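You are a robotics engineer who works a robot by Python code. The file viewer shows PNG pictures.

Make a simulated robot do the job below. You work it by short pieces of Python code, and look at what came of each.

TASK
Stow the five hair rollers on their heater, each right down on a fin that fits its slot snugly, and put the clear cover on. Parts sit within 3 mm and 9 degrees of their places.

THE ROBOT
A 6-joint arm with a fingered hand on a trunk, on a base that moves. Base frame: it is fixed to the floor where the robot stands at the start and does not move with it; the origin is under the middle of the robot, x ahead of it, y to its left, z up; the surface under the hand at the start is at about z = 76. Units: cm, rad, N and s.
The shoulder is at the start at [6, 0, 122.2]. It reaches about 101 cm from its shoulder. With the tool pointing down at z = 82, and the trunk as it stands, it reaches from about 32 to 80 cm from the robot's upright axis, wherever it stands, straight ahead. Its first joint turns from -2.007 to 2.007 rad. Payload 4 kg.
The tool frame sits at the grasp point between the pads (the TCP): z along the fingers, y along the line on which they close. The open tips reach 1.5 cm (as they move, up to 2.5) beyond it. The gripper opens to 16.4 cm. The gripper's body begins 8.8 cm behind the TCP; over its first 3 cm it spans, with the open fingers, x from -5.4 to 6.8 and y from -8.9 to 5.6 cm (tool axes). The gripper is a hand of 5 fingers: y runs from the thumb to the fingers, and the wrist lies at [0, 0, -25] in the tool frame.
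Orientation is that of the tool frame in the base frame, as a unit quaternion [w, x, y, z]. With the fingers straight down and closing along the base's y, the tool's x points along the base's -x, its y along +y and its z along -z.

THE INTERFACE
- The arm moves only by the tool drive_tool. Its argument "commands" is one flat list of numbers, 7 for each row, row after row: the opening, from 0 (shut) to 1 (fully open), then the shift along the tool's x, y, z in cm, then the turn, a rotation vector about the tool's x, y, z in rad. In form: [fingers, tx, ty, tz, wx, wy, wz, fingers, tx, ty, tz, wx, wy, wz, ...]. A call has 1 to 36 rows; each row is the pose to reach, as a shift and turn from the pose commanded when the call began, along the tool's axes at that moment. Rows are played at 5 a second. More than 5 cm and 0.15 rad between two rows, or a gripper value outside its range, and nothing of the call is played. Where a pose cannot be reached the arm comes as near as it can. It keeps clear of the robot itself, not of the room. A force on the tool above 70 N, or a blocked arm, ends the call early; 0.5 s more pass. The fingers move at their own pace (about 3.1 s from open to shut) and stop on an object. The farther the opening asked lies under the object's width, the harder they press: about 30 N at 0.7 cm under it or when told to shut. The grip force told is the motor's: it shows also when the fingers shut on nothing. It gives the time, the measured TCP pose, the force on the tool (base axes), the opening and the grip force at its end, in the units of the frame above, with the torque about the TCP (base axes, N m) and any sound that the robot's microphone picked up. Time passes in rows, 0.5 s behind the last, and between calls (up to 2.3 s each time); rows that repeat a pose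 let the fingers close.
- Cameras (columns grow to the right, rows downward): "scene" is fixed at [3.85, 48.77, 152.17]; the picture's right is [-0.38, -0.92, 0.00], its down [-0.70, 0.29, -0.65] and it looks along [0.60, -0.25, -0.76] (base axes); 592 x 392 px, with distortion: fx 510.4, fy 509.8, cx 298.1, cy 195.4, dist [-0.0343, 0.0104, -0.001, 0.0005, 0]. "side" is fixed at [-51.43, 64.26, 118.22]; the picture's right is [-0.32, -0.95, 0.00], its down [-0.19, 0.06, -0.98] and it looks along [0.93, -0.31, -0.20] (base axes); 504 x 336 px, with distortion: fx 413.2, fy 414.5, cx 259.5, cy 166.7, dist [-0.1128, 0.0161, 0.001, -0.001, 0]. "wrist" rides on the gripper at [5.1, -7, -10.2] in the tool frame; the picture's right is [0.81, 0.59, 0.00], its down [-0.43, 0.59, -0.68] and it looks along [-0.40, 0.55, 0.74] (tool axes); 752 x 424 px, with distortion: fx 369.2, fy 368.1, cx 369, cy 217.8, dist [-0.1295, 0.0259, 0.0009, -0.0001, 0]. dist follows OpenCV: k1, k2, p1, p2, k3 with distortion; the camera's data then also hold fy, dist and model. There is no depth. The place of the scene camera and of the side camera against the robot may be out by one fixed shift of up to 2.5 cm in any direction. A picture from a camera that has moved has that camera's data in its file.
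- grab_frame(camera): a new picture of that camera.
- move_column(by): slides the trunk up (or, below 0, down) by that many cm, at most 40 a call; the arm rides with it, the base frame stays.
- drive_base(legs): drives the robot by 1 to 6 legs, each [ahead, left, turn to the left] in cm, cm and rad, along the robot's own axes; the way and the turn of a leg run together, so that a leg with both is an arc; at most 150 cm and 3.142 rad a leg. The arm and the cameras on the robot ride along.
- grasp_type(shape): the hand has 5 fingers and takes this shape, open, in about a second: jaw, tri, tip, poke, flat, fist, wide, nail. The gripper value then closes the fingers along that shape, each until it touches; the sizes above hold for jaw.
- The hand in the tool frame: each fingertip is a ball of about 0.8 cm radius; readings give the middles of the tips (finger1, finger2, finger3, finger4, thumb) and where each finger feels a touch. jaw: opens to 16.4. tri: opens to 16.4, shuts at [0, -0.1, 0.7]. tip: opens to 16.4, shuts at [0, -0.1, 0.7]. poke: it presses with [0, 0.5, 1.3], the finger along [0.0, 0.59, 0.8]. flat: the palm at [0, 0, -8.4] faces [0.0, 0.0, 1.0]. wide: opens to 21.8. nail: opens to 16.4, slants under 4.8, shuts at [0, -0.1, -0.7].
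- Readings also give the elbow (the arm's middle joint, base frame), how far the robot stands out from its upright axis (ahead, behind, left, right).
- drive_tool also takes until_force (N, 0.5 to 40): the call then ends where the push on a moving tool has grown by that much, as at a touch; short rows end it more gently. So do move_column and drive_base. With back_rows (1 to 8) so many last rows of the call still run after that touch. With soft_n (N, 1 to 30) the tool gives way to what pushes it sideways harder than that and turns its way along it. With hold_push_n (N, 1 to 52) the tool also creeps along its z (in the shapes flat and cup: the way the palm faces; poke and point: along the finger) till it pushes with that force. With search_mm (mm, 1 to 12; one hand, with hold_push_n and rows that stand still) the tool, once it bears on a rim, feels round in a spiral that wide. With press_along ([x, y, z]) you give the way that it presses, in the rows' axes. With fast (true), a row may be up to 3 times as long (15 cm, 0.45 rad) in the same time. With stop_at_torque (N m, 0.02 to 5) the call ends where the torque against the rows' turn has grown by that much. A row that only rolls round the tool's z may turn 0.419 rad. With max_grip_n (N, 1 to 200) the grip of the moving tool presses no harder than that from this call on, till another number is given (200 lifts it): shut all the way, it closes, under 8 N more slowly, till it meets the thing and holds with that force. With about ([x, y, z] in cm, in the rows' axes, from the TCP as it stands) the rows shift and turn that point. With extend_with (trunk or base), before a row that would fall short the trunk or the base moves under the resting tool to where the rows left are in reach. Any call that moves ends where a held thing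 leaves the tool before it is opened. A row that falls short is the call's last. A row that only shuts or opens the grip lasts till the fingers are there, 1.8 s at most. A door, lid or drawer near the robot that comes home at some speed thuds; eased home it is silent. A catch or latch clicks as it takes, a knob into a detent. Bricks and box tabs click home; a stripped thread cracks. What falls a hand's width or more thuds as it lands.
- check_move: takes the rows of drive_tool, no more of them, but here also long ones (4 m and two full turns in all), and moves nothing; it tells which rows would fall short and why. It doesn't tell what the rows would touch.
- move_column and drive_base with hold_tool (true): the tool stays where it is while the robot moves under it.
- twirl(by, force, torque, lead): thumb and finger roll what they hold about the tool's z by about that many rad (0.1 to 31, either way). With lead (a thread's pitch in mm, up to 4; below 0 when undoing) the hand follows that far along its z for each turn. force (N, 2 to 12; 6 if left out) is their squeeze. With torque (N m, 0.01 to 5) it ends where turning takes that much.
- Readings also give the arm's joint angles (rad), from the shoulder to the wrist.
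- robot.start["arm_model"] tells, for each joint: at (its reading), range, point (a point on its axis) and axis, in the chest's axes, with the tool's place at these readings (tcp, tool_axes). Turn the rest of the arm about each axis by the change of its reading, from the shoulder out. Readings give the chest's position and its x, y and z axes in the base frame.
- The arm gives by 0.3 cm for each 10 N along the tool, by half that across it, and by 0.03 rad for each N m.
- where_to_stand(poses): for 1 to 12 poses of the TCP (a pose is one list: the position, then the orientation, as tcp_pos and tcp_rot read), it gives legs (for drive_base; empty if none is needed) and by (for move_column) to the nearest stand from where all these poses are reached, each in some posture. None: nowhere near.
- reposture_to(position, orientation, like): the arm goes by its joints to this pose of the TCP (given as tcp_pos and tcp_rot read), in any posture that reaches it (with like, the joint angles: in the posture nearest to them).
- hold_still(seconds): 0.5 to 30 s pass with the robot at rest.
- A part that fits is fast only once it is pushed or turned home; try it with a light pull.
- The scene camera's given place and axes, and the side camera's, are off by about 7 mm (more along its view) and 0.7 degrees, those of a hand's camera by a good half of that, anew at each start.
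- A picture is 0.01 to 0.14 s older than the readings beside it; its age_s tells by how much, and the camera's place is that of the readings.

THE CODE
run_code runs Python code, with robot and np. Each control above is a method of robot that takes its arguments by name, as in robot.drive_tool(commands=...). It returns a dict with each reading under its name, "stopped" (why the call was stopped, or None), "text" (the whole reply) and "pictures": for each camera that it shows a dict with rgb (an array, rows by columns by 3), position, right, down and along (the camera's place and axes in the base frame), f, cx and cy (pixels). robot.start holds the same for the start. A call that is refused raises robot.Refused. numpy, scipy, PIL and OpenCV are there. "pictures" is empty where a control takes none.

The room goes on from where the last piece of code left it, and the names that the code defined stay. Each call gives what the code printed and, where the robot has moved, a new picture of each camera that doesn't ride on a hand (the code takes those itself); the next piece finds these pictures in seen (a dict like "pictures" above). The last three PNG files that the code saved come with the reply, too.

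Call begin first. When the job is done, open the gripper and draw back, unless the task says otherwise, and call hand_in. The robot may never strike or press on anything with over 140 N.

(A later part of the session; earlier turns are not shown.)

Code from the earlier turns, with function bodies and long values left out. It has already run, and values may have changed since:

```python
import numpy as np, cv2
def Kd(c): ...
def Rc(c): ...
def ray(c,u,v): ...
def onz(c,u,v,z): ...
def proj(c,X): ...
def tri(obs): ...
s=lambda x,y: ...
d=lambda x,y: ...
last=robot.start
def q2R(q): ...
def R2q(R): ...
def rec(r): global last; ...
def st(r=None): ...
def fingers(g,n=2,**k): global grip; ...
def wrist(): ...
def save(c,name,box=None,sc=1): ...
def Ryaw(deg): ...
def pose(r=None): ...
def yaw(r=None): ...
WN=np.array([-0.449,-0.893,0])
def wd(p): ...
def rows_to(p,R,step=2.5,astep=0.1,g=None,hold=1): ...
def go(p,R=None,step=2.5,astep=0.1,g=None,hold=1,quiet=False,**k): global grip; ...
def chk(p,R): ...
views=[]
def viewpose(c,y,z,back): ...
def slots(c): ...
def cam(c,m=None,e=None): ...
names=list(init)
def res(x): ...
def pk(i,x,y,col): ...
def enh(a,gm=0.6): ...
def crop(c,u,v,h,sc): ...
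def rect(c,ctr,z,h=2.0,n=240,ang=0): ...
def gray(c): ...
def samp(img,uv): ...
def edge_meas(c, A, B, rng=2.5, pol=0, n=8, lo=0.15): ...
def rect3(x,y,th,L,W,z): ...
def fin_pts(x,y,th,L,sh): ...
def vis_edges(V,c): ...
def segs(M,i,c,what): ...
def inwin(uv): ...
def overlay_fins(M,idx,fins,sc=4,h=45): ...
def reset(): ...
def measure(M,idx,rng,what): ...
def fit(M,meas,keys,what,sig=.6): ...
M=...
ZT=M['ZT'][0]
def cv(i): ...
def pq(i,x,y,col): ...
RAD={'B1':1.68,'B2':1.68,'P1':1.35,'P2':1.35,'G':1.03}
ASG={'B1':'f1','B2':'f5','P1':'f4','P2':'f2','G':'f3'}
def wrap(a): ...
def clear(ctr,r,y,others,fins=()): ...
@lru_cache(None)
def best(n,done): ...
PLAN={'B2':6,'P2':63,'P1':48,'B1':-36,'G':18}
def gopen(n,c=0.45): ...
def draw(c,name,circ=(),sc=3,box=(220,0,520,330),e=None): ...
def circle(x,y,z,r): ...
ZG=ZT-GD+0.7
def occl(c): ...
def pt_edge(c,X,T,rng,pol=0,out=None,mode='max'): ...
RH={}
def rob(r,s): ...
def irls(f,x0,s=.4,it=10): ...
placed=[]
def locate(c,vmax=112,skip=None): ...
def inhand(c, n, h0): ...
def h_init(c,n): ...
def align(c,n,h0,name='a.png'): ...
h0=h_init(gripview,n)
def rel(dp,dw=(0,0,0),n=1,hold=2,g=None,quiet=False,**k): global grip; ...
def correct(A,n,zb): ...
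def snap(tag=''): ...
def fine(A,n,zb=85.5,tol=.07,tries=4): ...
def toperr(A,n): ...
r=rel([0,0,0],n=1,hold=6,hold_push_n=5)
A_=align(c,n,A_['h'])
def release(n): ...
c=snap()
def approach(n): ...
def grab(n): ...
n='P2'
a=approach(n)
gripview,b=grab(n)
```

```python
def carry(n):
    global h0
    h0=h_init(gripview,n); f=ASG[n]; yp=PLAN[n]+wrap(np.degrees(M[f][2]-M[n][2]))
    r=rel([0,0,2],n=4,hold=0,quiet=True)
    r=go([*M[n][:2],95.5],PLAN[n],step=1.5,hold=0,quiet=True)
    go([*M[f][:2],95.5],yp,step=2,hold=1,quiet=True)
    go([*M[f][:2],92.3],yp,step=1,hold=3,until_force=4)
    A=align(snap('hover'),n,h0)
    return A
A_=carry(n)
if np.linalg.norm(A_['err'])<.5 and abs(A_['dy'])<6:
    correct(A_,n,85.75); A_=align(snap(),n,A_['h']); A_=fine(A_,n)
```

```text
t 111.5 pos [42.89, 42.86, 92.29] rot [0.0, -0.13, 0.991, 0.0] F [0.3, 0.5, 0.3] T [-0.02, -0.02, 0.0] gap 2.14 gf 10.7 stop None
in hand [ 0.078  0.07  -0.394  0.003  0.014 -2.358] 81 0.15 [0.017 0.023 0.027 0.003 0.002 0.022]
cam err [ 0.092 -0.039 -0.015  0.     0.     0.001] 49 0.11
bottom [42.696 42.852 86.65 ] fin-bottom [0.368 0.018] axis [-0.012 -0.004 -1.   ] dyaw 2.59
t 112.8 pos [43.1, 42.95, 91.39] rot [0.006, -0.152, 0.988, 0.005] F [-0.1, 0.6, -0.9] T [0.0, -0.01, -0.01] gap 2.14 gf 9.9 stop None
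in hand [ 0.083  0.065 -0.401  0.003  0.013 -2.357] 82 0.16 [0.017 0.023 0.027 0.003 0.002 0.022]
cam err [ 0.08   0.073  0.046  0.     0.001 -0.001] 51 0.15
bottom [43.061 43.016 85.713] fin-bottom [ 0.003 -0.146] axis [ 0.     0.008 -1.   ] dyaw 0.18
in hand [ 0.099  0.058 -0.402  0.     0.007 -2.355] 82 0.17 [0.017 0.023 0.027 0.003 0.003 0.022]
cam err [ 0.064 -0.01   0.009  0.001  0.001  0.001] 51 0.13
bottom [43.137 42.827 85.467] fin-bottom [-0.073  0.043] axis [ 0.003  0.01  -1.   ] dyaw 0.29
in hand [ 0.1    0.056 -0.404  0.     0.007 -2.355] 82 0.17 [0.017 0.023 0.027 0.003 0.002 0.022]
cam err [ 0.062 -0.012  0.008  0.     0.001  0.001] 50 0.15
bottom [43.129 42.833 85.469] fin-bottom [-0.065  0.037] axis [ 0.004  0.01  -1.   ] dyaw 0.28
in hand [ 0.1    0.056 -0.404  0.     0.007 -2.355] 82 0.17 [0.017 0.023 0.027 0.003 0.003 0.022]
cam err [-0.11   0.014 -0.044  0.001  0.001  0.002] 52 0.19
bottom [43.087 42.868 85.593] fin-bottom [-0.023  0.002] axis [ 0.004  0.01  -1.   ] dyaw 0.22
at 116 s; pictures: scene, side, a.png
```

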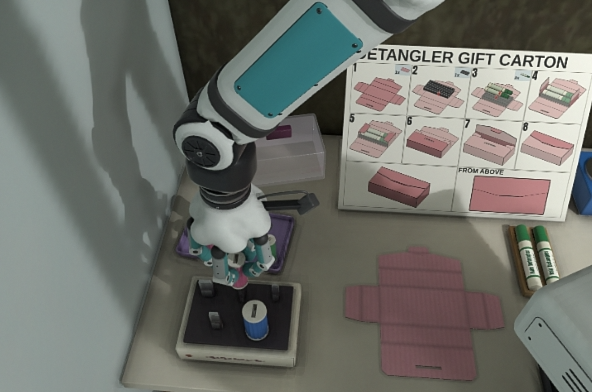

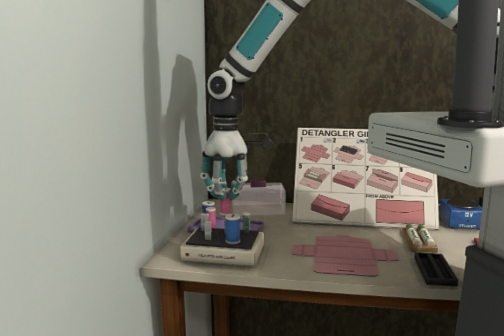

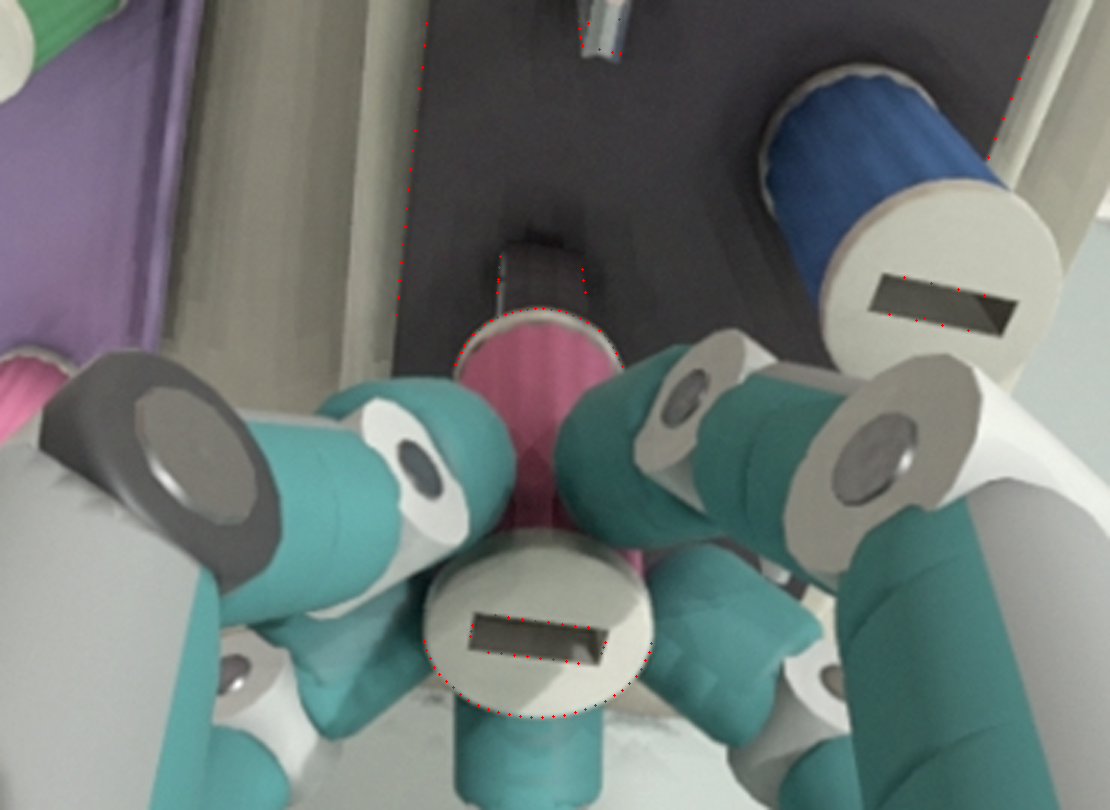

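```python
def insert(n):
    global A_
    r=rel([0,0,84.1-A_['B'][2]],n=8,hold=2,until_force=4); A_=align(snap(),n,A_['h']); print('top',toperr(A_,n))
    if r['stopped'] or np.linalg.norm(toperr(A_,n))>.4: return False
    r=rel([*(toperr(A_,n)*.7),-1.6],n=6,hold=2,until_force=4); A_=align(snap(),n,A_['h']); print('top',toperr(A_,n))
    if r['stopped'] or np.linalg.norm(toperr(A_,n))>.4: return False
    r=rel([*(toperr(A_,n)*.5),80.35-A_['B'][2]],n=10,hold=2,until_force=4); A_=align(snap(),n,A_['h']); print('top',toperr(A_,n))
    if A_['B'][2]>81: return False
    r=rel([0,0,0],n=1,hold=6,hold_push_n=5); print(r.get('mean force'),r.get('touch')); A_=align(snap(),n,A_['h'])
    return A_['B'][2]<80.9
ok=insert(n); print(ok)
```

```text
t 118.0 pos [43.11, 42.86, 89.74] rot [0.006, -0.152, 0.988, 0.004] F [-0.1, -0.5, -0.9] T [-0.02, 0.01, 0.02] gap 2.12 gf 9.6 stop None
in hand [ 0.082  0.068 -0.399  0.015  0.015 -2.352] 82 0.15 [0.016 0.023 0.027 0.003 0.002 0.022]
cam err [ 0.046  0.09  -0.01   0.001  0.001  0.002] 41 0.17
bottom [43.004 42.853 84.067] fin-bottom [0.06  0.018] axis [ 0.001 -0.005 -1.   ] dyaw 0.57
top [ 0.068 -0.011]
t 120.1 pos [43.12, 42.91, 88.17] rot [0.006, -0.152, 0.988, 0.004] F [0.5, -2.2, 1.7] T [-0.09, -0.04, 0.01] gap 2.1 gf 10.2 stop None
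in hand [ 0.087  0.052 -0.403  0.022  0.015 -2.351] 81 0.12 [0.017 0.023 0.027 0.003 0.002 0.022]
cam err [ 0.022  0.052 -0.023  0.001  0.001  0.002] 33 0.34
bottom [43.059 42.945 82.591] fin-bottom [ 0.005 -0.075] axis [ 0.004 -0.015 -1.   ] dyaw 0.45
top [ 0.031 -0.167]
t 122.7 pos [43.12, 42.83, 86.43] rot [0.006, -0.152, 0.988, 0.005] F [-1.4, -0.1, 1.7] T [0.0, -0.01, -0.02] gap 2.11 gf 9.5 stop stopped in row 10: the force on the tool changed by as much as was asked; the commanded pose now lies on the row's line, as far along as the tool got
in hand [ 0.059  0.068 -0.41   0.005  0.028 -2.35 ] 82 0.1 [0.016 0.023 0.026 0.003 0.002 0.022]
cam err [0.013 0.067 0.    0.    0.    0.   ] 34 0.21
bottom [43.053 42.944 80.689] fin-bottom [ 0.011 -0.074] axis [-0.015  0.    -1.   ] dyaw 0.71
top [-0.077 -0.073]
t 124.6 pos [43.14, 42.83, 86.39] rot [0.007, -0.152, 0.988, 0.005] F [-0.9, -0.7, 5.5] T [-0.04, -0.01, 0.0] gap 2.1 gf 10.0 stop None
[-0.64, -0.18, 4.26] [[1.34, -0.43, 0.57], [0.74, 1.13, 0.5], [-0.83, 1.09, 0.64], [-1.17, -0.38, 0.64], [0.01, -1.23, 0.7]]
in hand [ 0.071  0.082 -0.435  0.014  0.021 -2.351] 82 0.11 [0.016 0.023 0.026 0.003 0.002 0.022]
cam err [ 0.011  0.073 -0.005  0.     0.     0.   ] 35 0.22
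bottom [43.111 42.917 80.663] fin-bottom [-0.047 -0.047] axis [-0.005 -0.006 -1.   ] dyaw 0.62
True
at 125 s; pictures: scene, side, a.png
```

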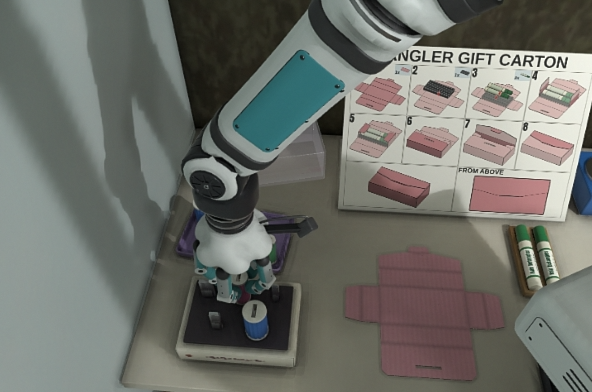

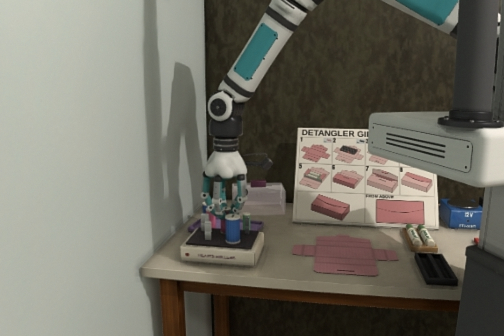

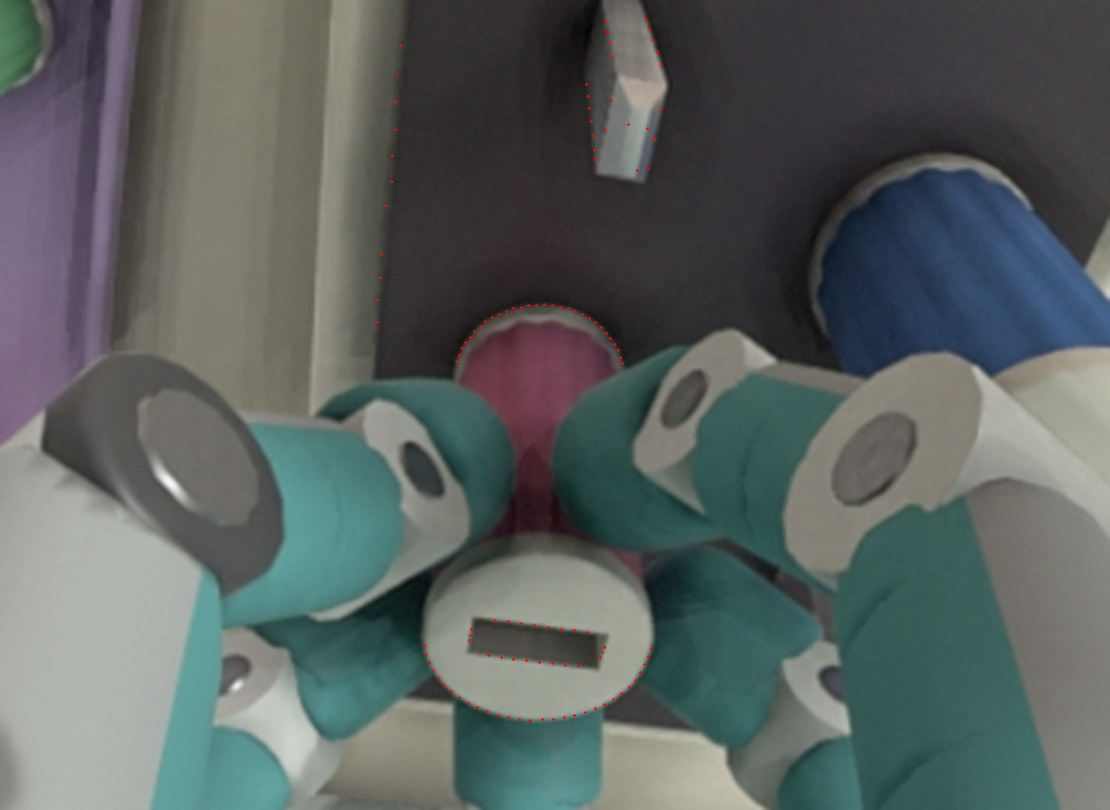

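```python
release(n); placed.append(n); M[n+'_top']=np.r_[M[ASG[n]][:3],86.8]
c=snap(); draw(c,'b.png',[circle(*M[ASG[k]][:2],86.8,RAD[k]) for k in placed],box=(190,0,560,270))
if not last['stopped']:
    n='P1'
    a=approach(n); gripview,b=grab(n); save(np.hstack([a,b]),'a.png')
```

```text
t 127.0 pos [43.2, 42.96, 86.28] rot [0.006, -0.152, 0.988, 0.005] F [-0.3, 0.1, -0.6] T [-0.02, -0.02, -0.02] gap 3.43 gf 0.0 stop None
t 128.9 pos [43.07, 43.04, 89.55] rot [0.007, -0.152, 0.988, 0.005] F [0.4, -0.5, -0.6] T [-0.01, 0.02, -0.01] gap 3.43 gf 0.1 stop None
t 130.1 pos [43.09, 42.8, 93.72] rot [0.007, -0.152, 0.988, 0.005] F [0.3, -0.5, 0.5] T [-0.03, 0.0, 0.03] gap 3.43 gf 0.1 stop None
t 134.0 pos [56.93, 44.05, 85.46] rot [-0.001, -0.408, 0.913, 0.001] F [0.1, 0.8, -0.2] T [-0.02, -0.01, 0.02] gap 3.6 gf 0.0 stop None
[-0.096  0.151]
t 136.0 pos [56.86, 43.7, 82.31] rot [-0.002, -0.408, 0.913, 0.0] F [-0.3, -0.5, -0.2] T [0.0, 0.0, 0.04] gap 3.6 gf 0.1 stop None
t 138.5 pos [56.86, 43.71, 82.32] rot [-0.001, -0.408, 0.913, 0.001] F [-0.1, -0.6, -0.4] T [0.01, 0.02, 0.01] gap 2.25 gf 10.6 stop None
[[1.23, -0.31, 0.61], [0.77, 1.2, 0.59], [-0.89, 1.27, 0.53], [-1.24, -0.29, 0.62], [-0.05, -1.19, 0.6]]
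at 139 s; pictures: scene, side, b.png, a.png
```

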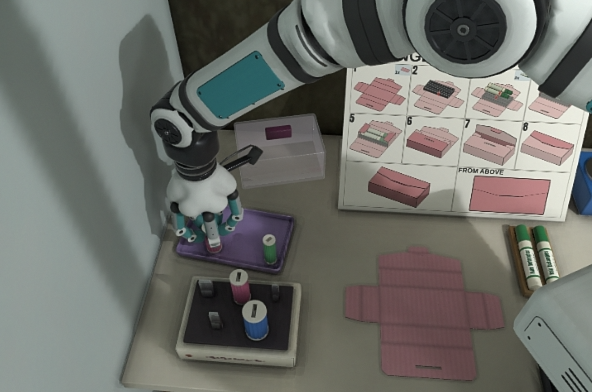

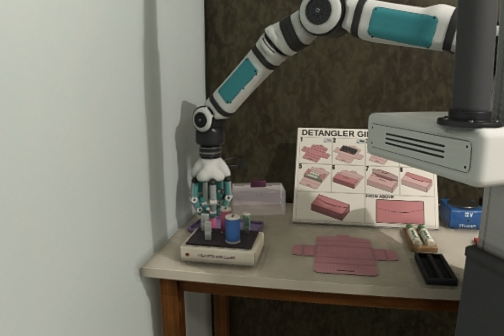

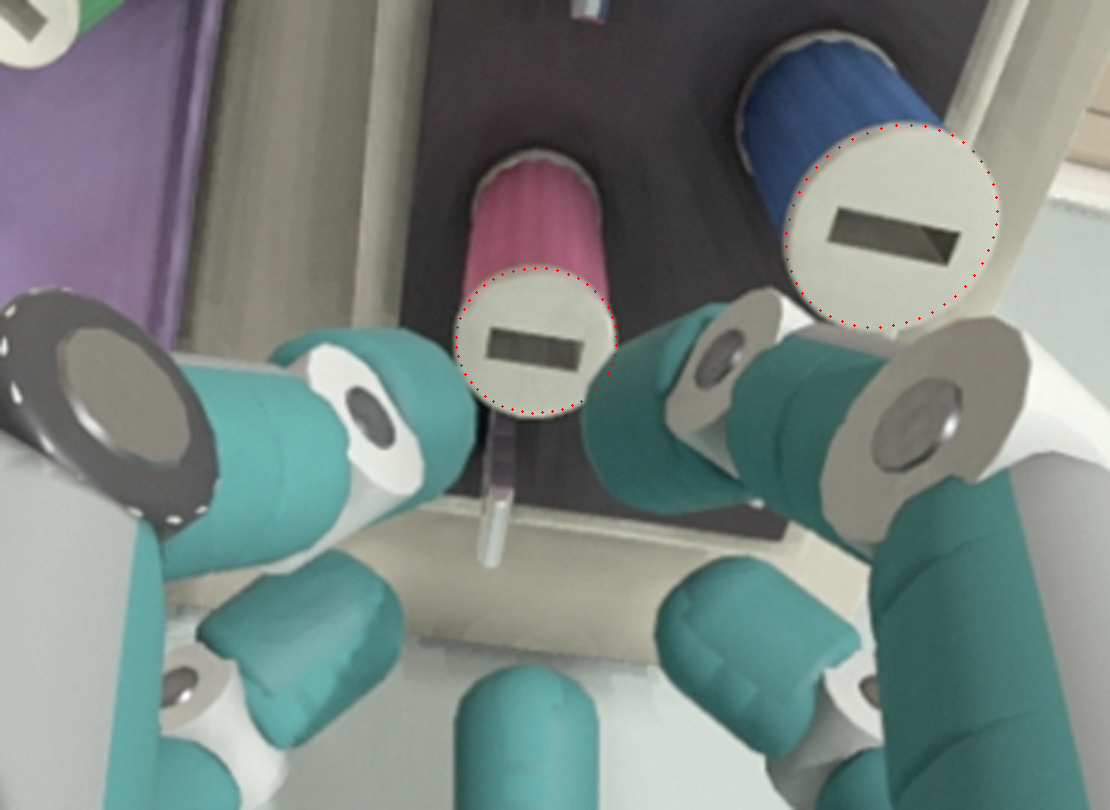

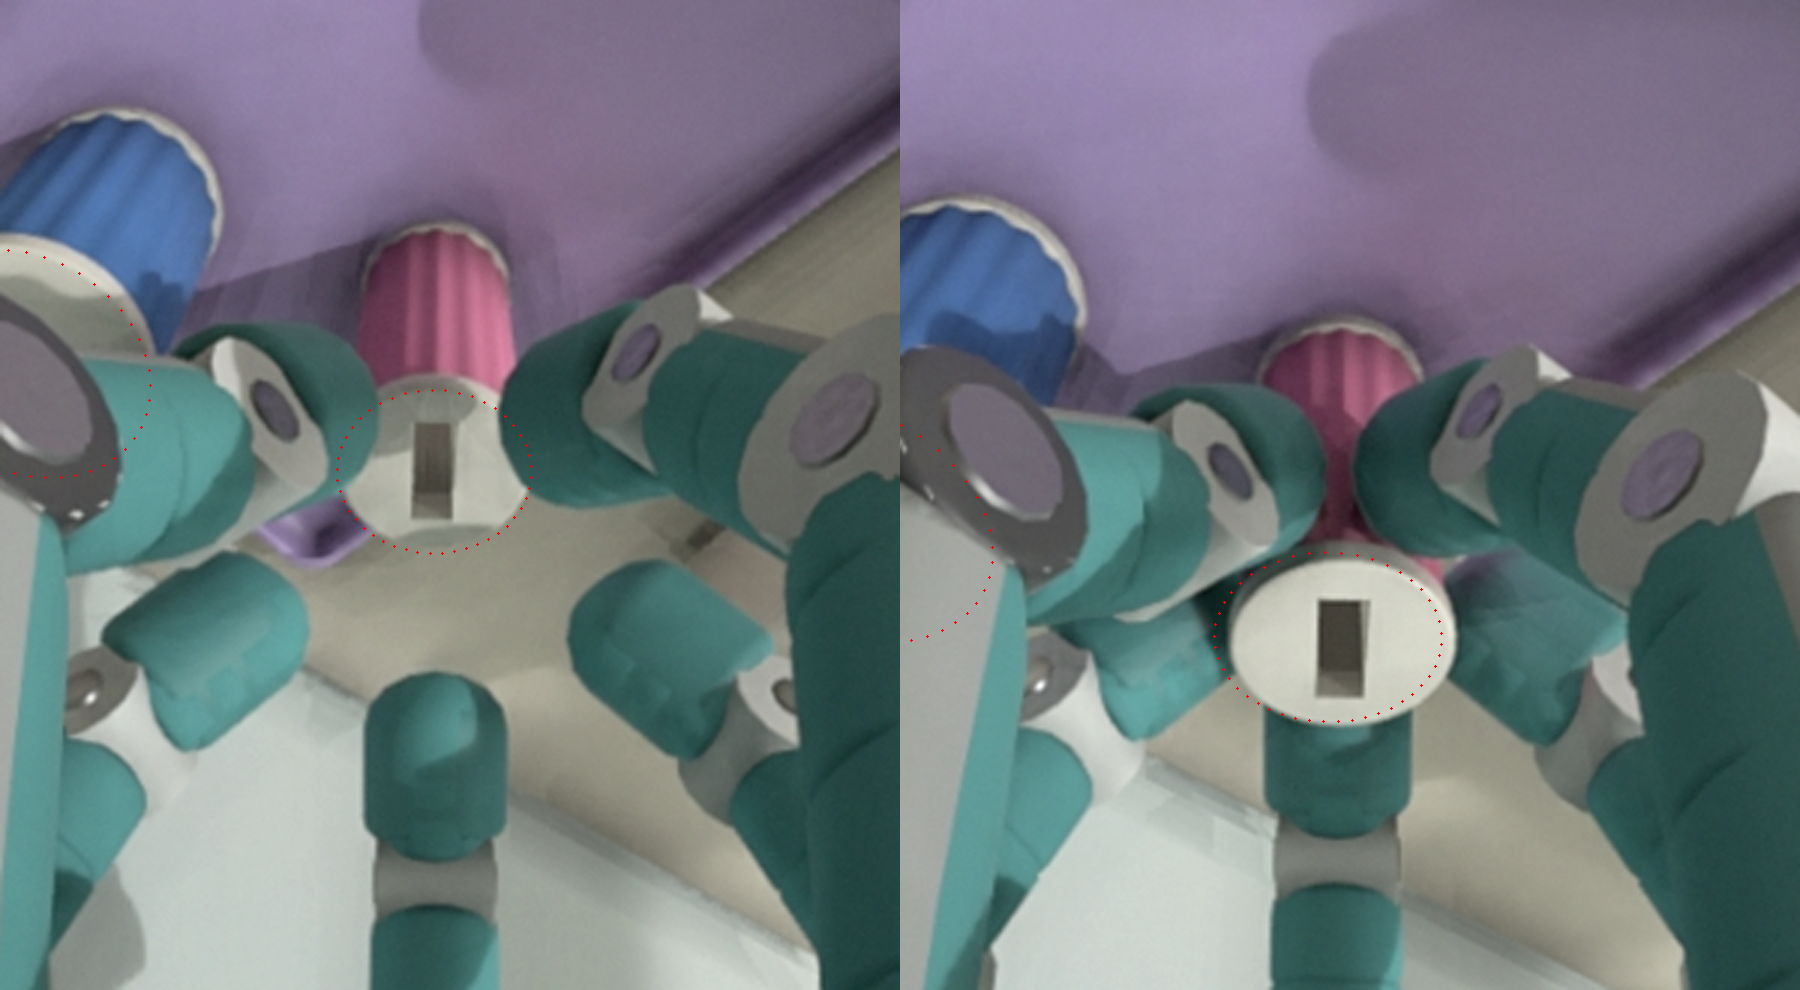

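```python
_hi=h_init
def h_init(c,n):
    h=_hi(c,n); h[:2]=[.03,.08]; h[3:5]=[.005,.005]; return h
A_=carry(n)
if np.linalg.norm(A_['err'])<.5 and abs(A_['dy'])<6:
    correct(A_,n,85.75); A_=align(snap(),n,A_['h']); A_=fine(A_,n)
```

```text
t 146.1 pos [40.03, 47.75, 92.2] rot [0.002, -0.092, 0.996, 0.0] F [0.0, 0.3, -0.5] T [0.02, 0.01, 0.01] gap 2.24 gf 9.4 stop None
in hand [-0.088  0.173 -0.391  0.013  0.012  2.218] 73 0.13 [0.027 0.035 0.037 0.004 0.004 0.019]
cam err [ 0.002 -0.017 -0.006 -0.    -0.001 -0.   ] 48 0.14
bottom [40.036 47.743 86.583] fin-bottom [-0.184  0.194] axis [-0.005 -0.016 -1.   ] dyaw -0.68
t 147.5 pos [39.78, 47.84, 91.49] rot [0.005, -0.088, 0.996, 0.007] F [-0.5, -0.1, -1.3] T [0.01, 0.03, 0.03] gap 2.23 gf 10.0 stop None
in hand [-0.045  0.118 -0.433  0.004  0.003  2.222] 74 0.12 [0.025 0.032 0.034 0.004 0.003 0.019]
cam err [ 0.019 -0.133  0.013 -0.001 -0.001  0.   ] 46 0.12
bottom [39.8   47.988 85.753] fin-bottom [ 0.052 -0.05 ] axis [ 0.005  0.008 -1.   ] dyaw 0.02
in hand [-0.018  0.084 -0.469  0.     0.001  2.225] 73 0.11 [0.021 0.027 0.03  0.003 0.003 0.019]
cam err [ 0.053 -0.12  -0.01  -0.001 -0.001  0.   ] 47 0.13
bottom [39.812 47.841 85.633] fin-bottom [0.041 0.096] axis [ 0.008  0.014 -1.   ] dyaw 0.19
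in hand [-0.006  0.068 -0.487 -0.001 -0.001  2.225] 73 0.11 [0.02  0.026 0.029 0.003 0.003 0.018]
cam err [ 0.028 -0.105  0.002 -0.001 -0.001 -0.   ] 46 0.09
bottom [39.818 47.976 85.515] fin-bottom [ 0.034 -0.039] axis [ 0.007  0.014 -1.   ] dyaw 0.15
at 149 s; pictures: scene, side, a.png
```

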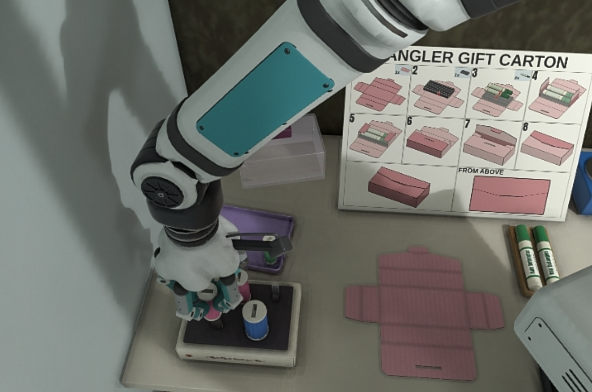

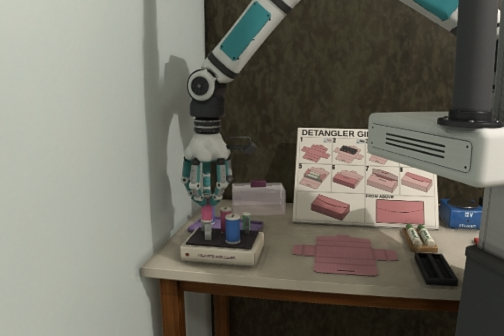

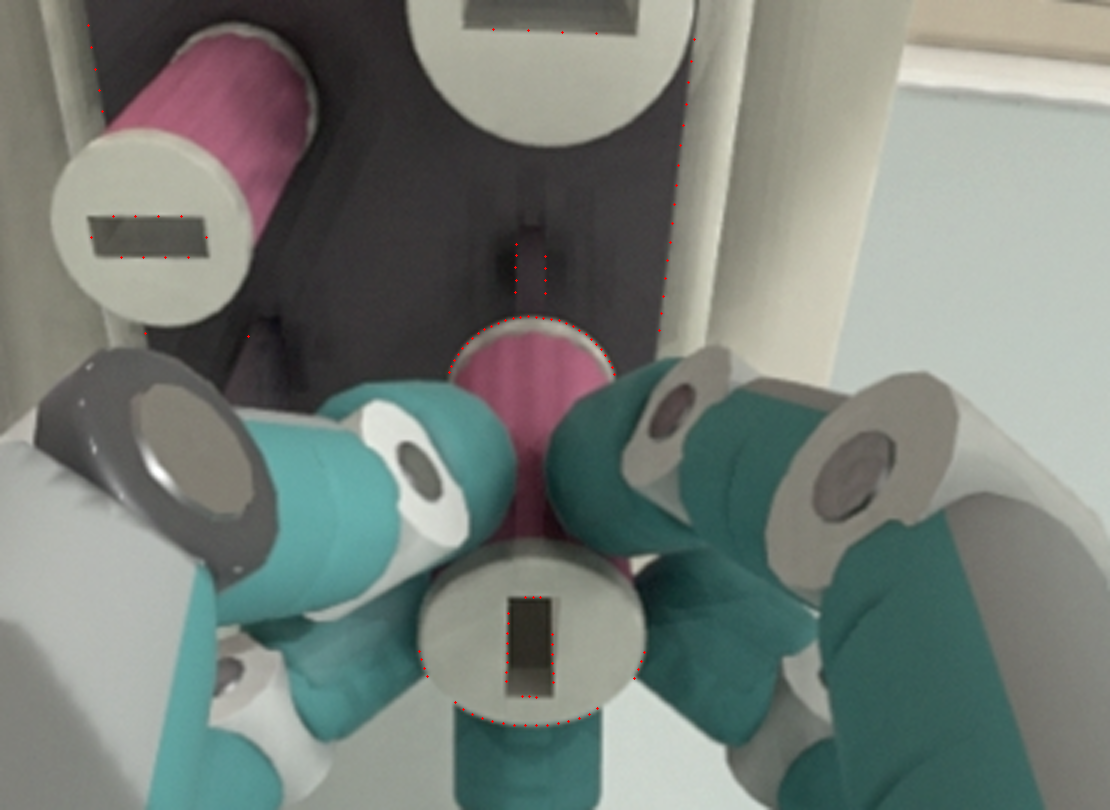

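```python
ok=insert(n); print(ok)
```

```text
t 151.5 pos [39.83, 47.86, 89.56] rot [0.005, -0.088, 0.996, 0.007] F [0.4, -0.4, 0.0] T [0.02, 0.01, 0.02] gap 2.23 gf 10.1 stop None
in hand [-0.013  0.053 -0.483 -0.006  0.006  2.242] 73 0.11 [0.02  0.026 0.029 0.003 0.003 0.018]
cam err [-0.037 -0.067  0.016 -0.001 -0.    -0.   ] 38 0.2
bottom [39.82  47.806 83.953] fin-bottom [0.032 0.131] axis [ 0.001  0.017 -1.   ] dyaw 1.16
top [0.035 0.238]
t 153.4 pos [39.79, 47.84, 88.17] rot [0.005, -0.088, 0.996, 0.007] F [0.6, -1.0, -1.4] T [-0.06, 0.01, 0.0] gap 2.2 gf 9.6 stop None
in hand [-0.01   0.067 -0.477  0.009  0.017  2.237] 76 0.1 [0.019 0.025 0.028 0.003 0.003 0.018]
cam err [-0.029  0.097  0.017  0.     0.    -0.   ] 25 0.07
bottom [39.766 47.858 82.507] fin-bottom [0.087 0.079] axis [-0.008  0.002 -1.   ] dyaw 0.94
top [0.039 0.092]
t 155.1 pos [39.82, 47.94, 87.16] rot [0.003, -0.088, 0.996, 0.005] F [-0.7, -3.8, -0.7] T [-0.08, 0.01, -0.03] gap 2.19 gf 9.9 stop stopped in row 6: the force on the tool changed by as much as was asked; the commanded pose now lies on the row's line, as far along as the tool got
in hand [ 0.     0.062 -0.462  0.018  0.023  2.23 ] 76 0.1 [0.019 0.025 0.029 0.003 0.003 0.018]
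cam err [ 0.085  0.079  0.004 -0.    -0.     0.   ] 14 0.09
bottom [39.757 47.884 81.395] fin-bottom [0.096 0.053] axis [-0.014 -0.011 -1.   ] dyaw 0.43
top [ 0.008 -0.014]
False
at 155 s; pictures: scene, side, a.png
```

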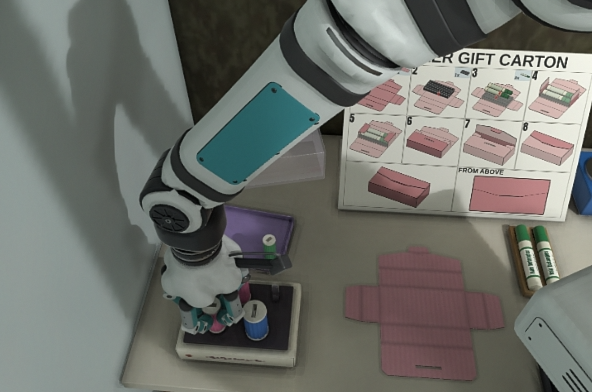

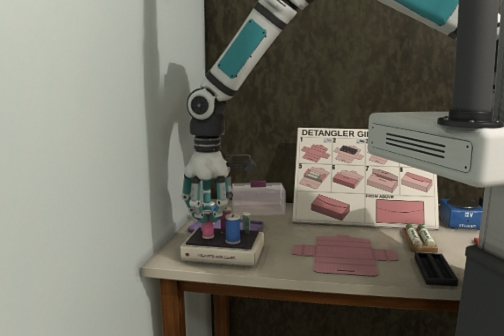

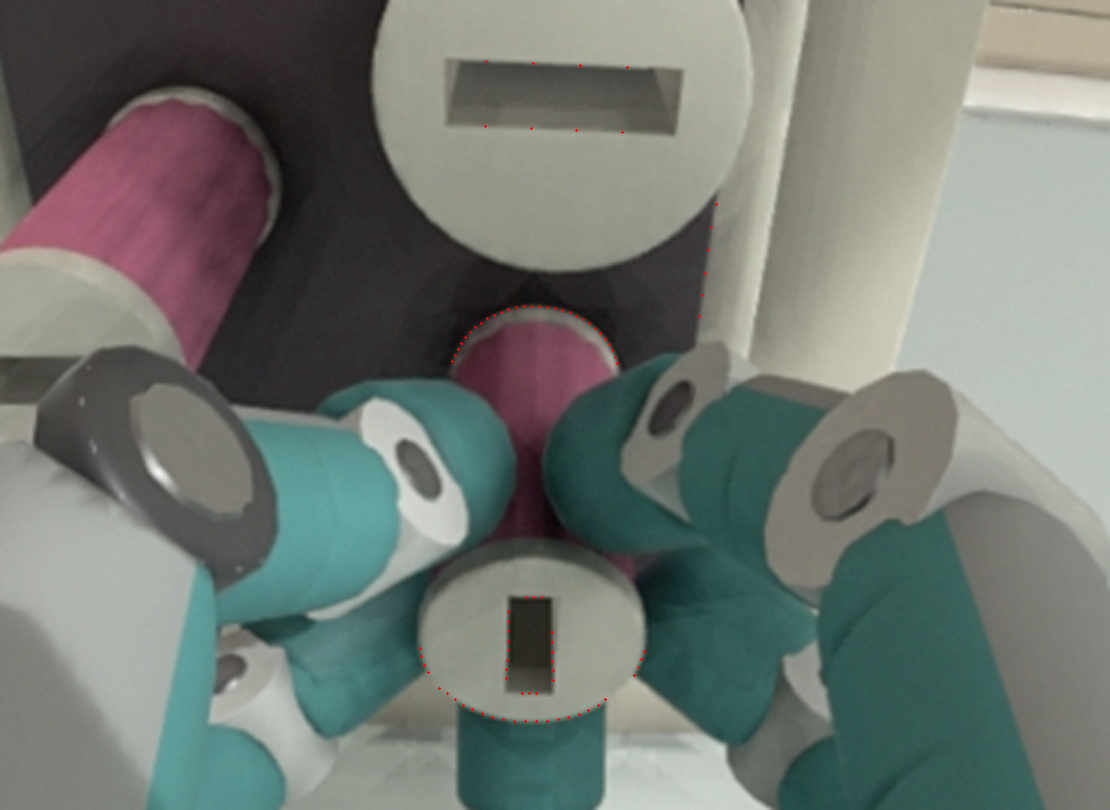

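```python
r=rel([-0.03,-0.13,0],n=1,hold=3); print(r.get('mean force'))
r=rel([0,0,-1.1],n=6,hold=2,until_force=4); A_=align(snap(),n,A_['h'])
if A_['B'][2]<81:
    r=rel([0,0,0],n=1,hold=6,hold_push_n=5); print(r.get('mean force'),r.get('touch')); A_=align(snap(),n,A_['h'])
```

```text
t 156.0 pos [39.85, 47.93, 87.16] rot [0.002, -0.088, 0.996, 0.005] F [-1.8, -3.6, -0.6] T [-0.07, 0.04, -0.02] gap 2.16 gf 9.5 stop None
[-1.94, -3.42, -0.43]
t 157.9 pos [39.85, 47.81, 86.26] rot [0.003, -0.088, 0.996, 0.005] F [-1.3, -2.1, 0.6] T [-0.03, 0.05, 0.01] gap 2.21 gf 9.9 stop stopped in row 7: the force on the tool changed by as much as was asked; the commanded pose now lies on the row's line, as far along as the tool got
in hand [-0.005  0.073 -0.458  0.01   0.021  2.235] 73 0.1 [0.019 0.025 0.029 0.003 0.003 0.018]
cam err [-0.088  0.047  0.005  0.     0.001  0.   ] 14 0.21
bottom [39.789 47.891 80.833] fin-bottom [0.063 0.046] axis [-0.013 -0.001 -1.   ] dyaw 0.64
t 159.4 pos [39.84, 47.81, 86.22] rot [0.004, -0.088, 0.996, 0.006] F [-1.8, -2.2, 5.3] T [-0.03, 0.05, -0.03] gap 2.21 gf 9.8 stop None
[-1.71, -2.37, 3.86] [[1.13, -0.28, 0.64], [0.79, 1.17, 0.63], [-0.85, 1.15, 0.64], [-1.3, -0.26, 0.63], [0.04, -1.19, 0.55]]
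in hand [-0.005  0.092 -0.479  0.014  0.018  2.24 ] 73 0.08 [0.02  0.026 0.029 0.003 0.003 0.018]
cam err [-0.086  0.042  0.005  0.     0.001  0.   ] 14 0.27
bottom [39.797 47.895 80.813] fin-bottom [0.055 0.042] axis [-0.009 -0.003 -1.   ] dyaw 0.94
at 159 s; pictures: scene, side, a.png
```

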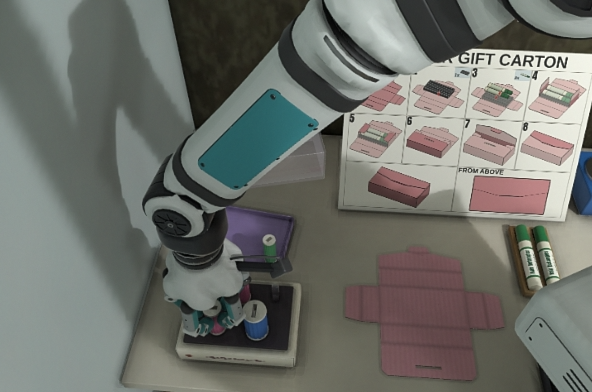

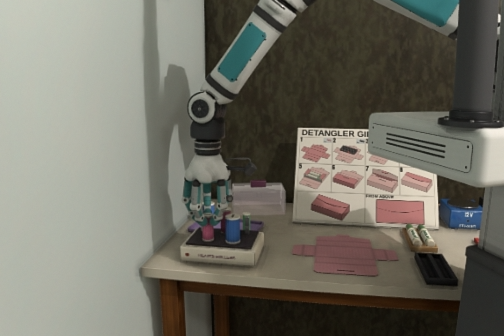

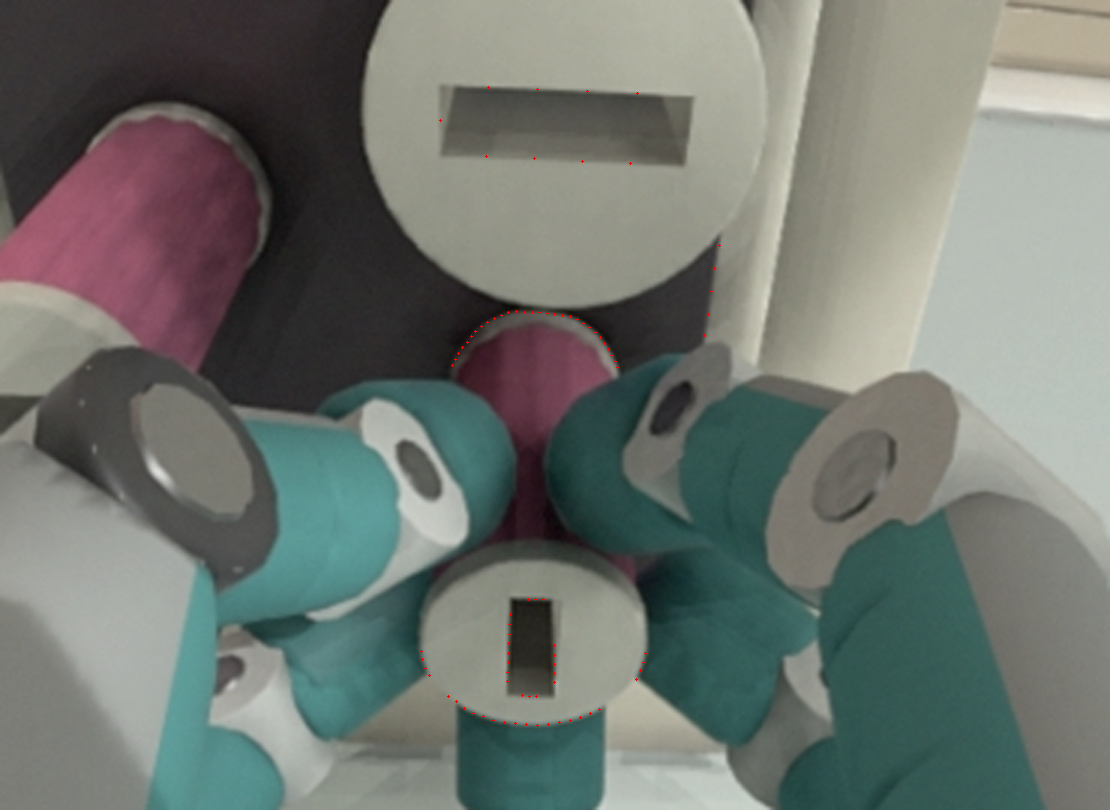

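```python
release(n); placed.append(n); M[n+'_top']=np.r_[M[ASG[n]][:3],86.8]
c=snap(); draw(c,'b.png',[circle(*M[ASG[k]][:2],86.8,RAD[k]) for k in placed],box=(190,0,560,270)); print(locate(c,vmax=100)[:3])
n='B1'
go(np.r_[M[n][:2],94]+WN*4,PLAN[n],g=gopen(n))
go(np.r_[M[n][:2],88]+WN*1,PLAN[n],step=1,until_force=3)
c=snap(); save(c,'a.png',sc=1.5)
sc_=robot.grab_frame(camera='scene')['pictures']['scene']; save(sc_,'c.png',(100,0,340,280),4)
```

```text
t 161.6 pos [39.87, 47.97, 86.38] rot [0.003, -0.088, 0.996, 0.005] F [0.6, -0.2, -0.8] T [0.0, -0.01, -0.03] gap 3.42 gf 0.0 stop None
t 163.5 pos [39.8, 47.89, 89.79] rot [0.003, -0.088, 0.996, 0.005] F [-0.3, 0.5, 0.0] T [-0.02, 0.0, -0.06] gap 3.42 gf 0.1 stop None
t 164.6 pos [39.65, 47.78, 93.8] rot [0.003, -0.088, 0.996, 0.005] F [0.1, 0.1, 0.8] T [0.01, 0.03, -0.01] gap 3.42 gf 0.1 stop None
(array([-0.015, -0.08 ,  0.008, -0.001, -0.001, -0.   ]), 36, np.float64(0.1188415559963169))
t 167.2 pos [61.23, 39.79, 93.92] rot [-0.001, 0.306, 0.952, 0.0] F [0.3, 0.3, 0.4] T [0.0, -0.04, -0.01] gap 4.32 gf 0.0 stop None
t 170.3 pos [62.18, 42.61, 88.23] rot [-0.001, 0.31, 0.951, -0.001] F [0.2, -0.3, -0.3] T [-0.01, 0.03, 0.03] gap 4.32 gf 0.2 stop None
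at 170 s; pictures: scene, side, b.png, a.png, c.png
```

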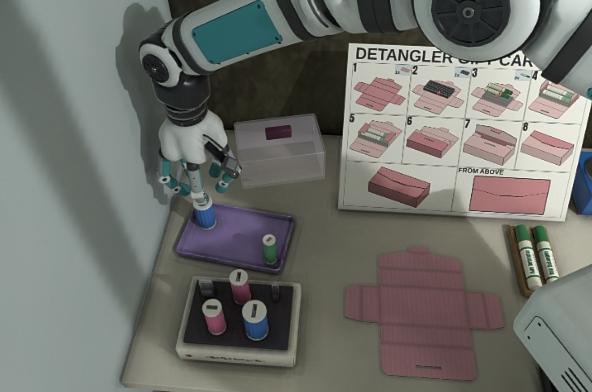

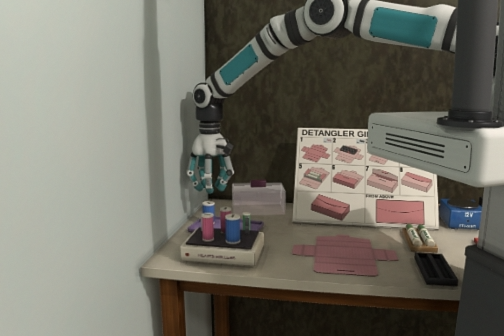

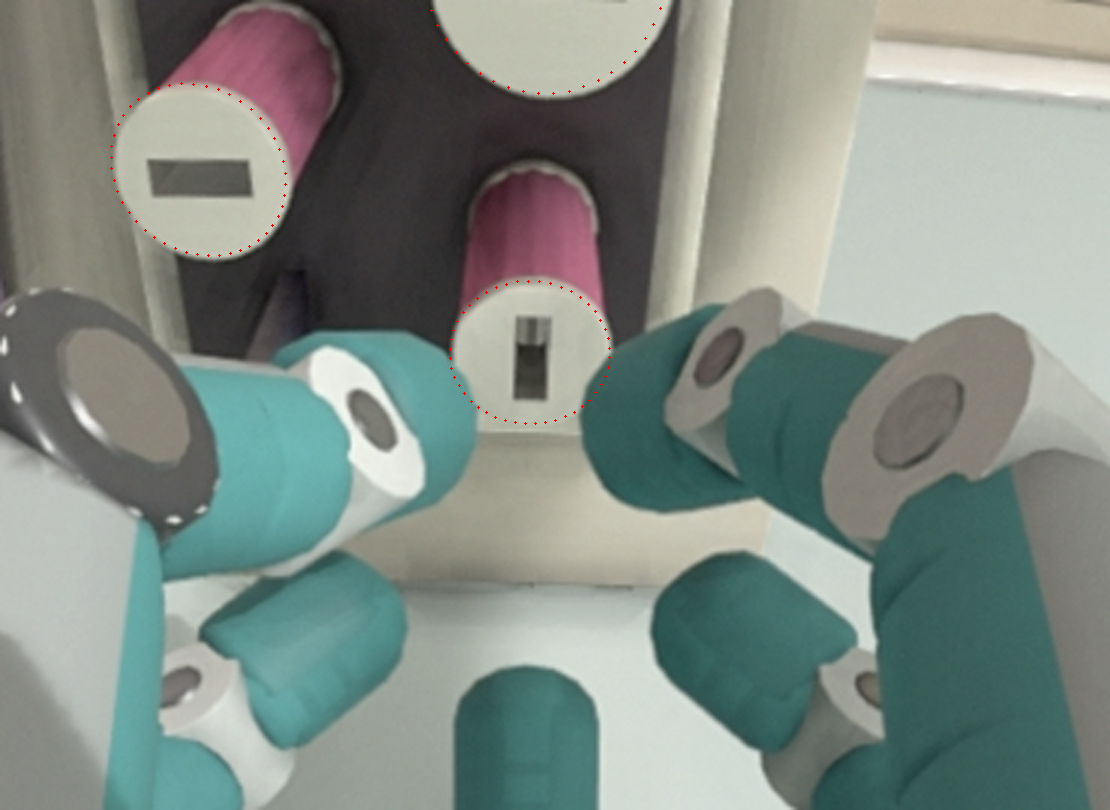

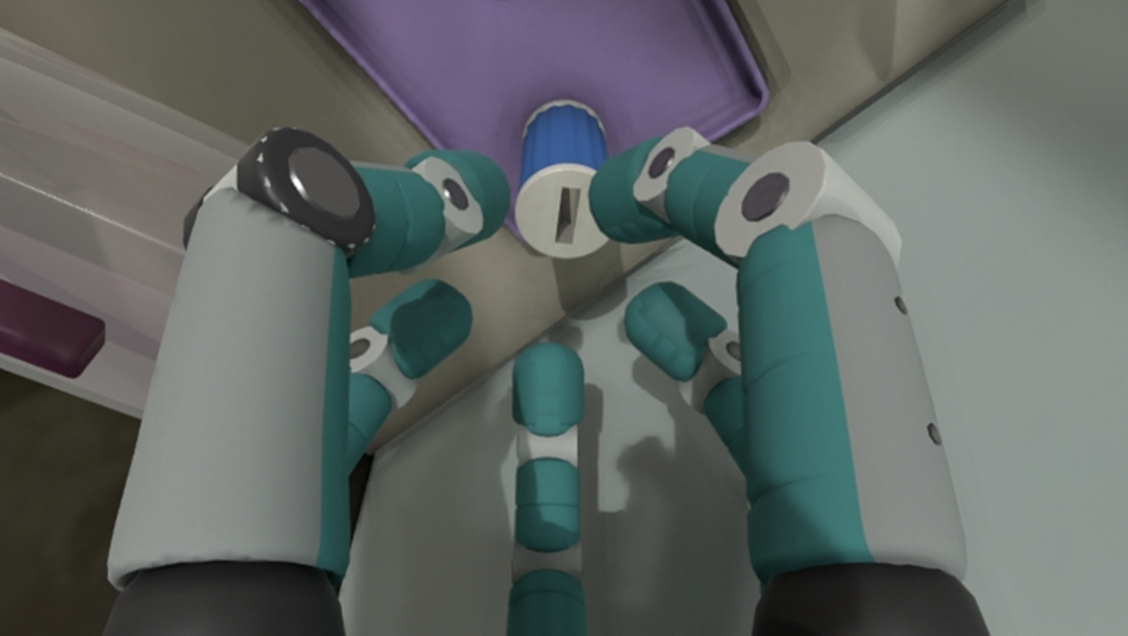

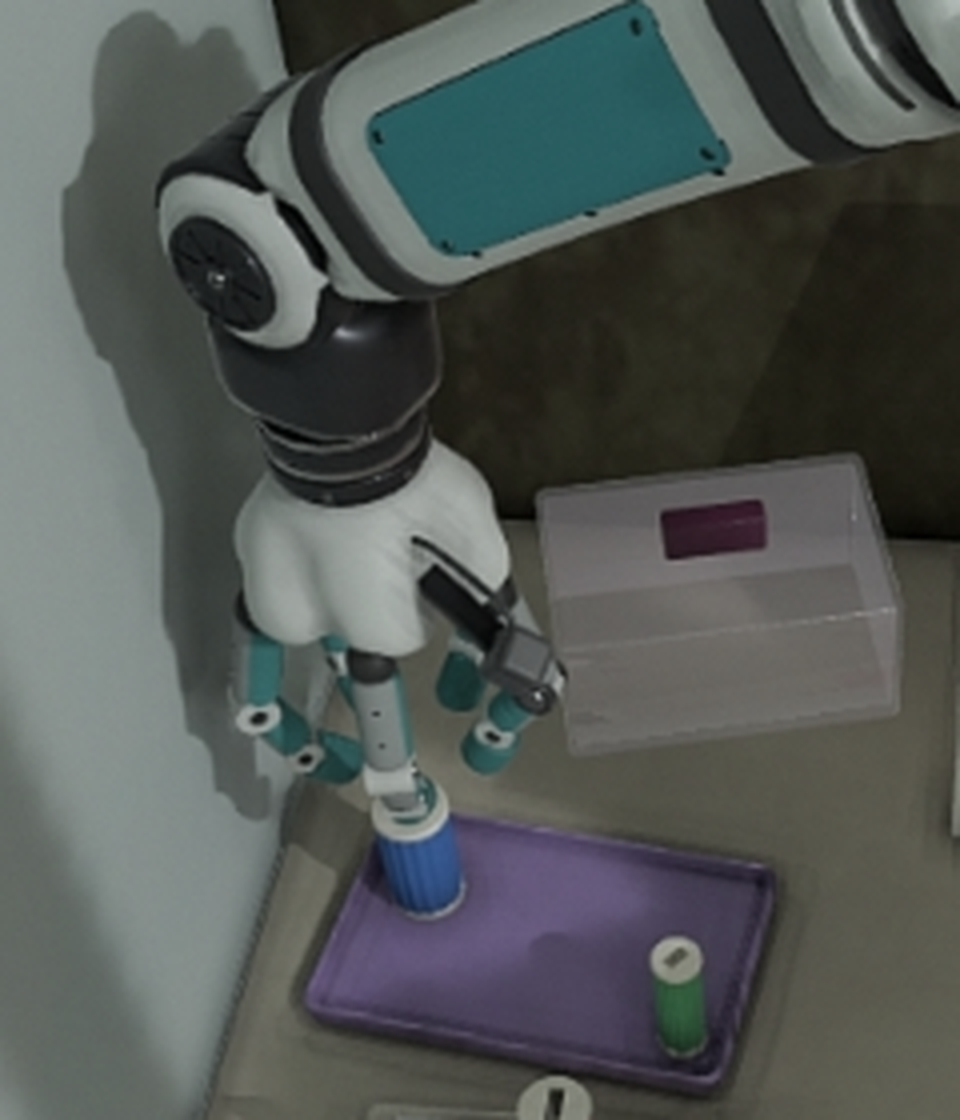

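```python
r=go([*M[n][:2],85.5],PLAN[n],step=.6,hold=3,until_force=3)
c=snap('pre'); a=draw(c,None,[circle(*M[n][:2],ZT,RAD[n])])
if not r['stopped']:
    gripview,b=grab(n); save(np.hstack([a,b]),'a.png')
```

```text
t 172.2 pos [62.59, 43.41, 85.37] rot [0.003, 0.309, 0.951, 0.003] F [-0.1, -0.5, 0.2] T [0.02, 0.0, 0.03] gap 4.32 gf 0.0 stop None
t 174.1 pos [62.61, 43.13, 82.18] rot [0.003, 0.309, 0.951, 0.003] F [0.2, -0.4, -1.0] T [0.03, 0.03, 0.01] gap 4.32 gf 0.0 stop None
t 176.2 pos [62.61, 43.13, 82.18] rot [0.003, 0.309, 0.951, 0.003] F [-0.1, -0.1, -0.9] T [-0.01, 0.01, 0.01] gap 3.19 gf 10.0 stop None
[[1.56, -0.44, 0.56], [1.01, 1.37, 0.53], [-1.07, 1.39, 0.59], [-1.55, -0.58, 0.63], [0.0, -1.6, 0.63]]
at 176 s; pictures: scene, side, a.png
```

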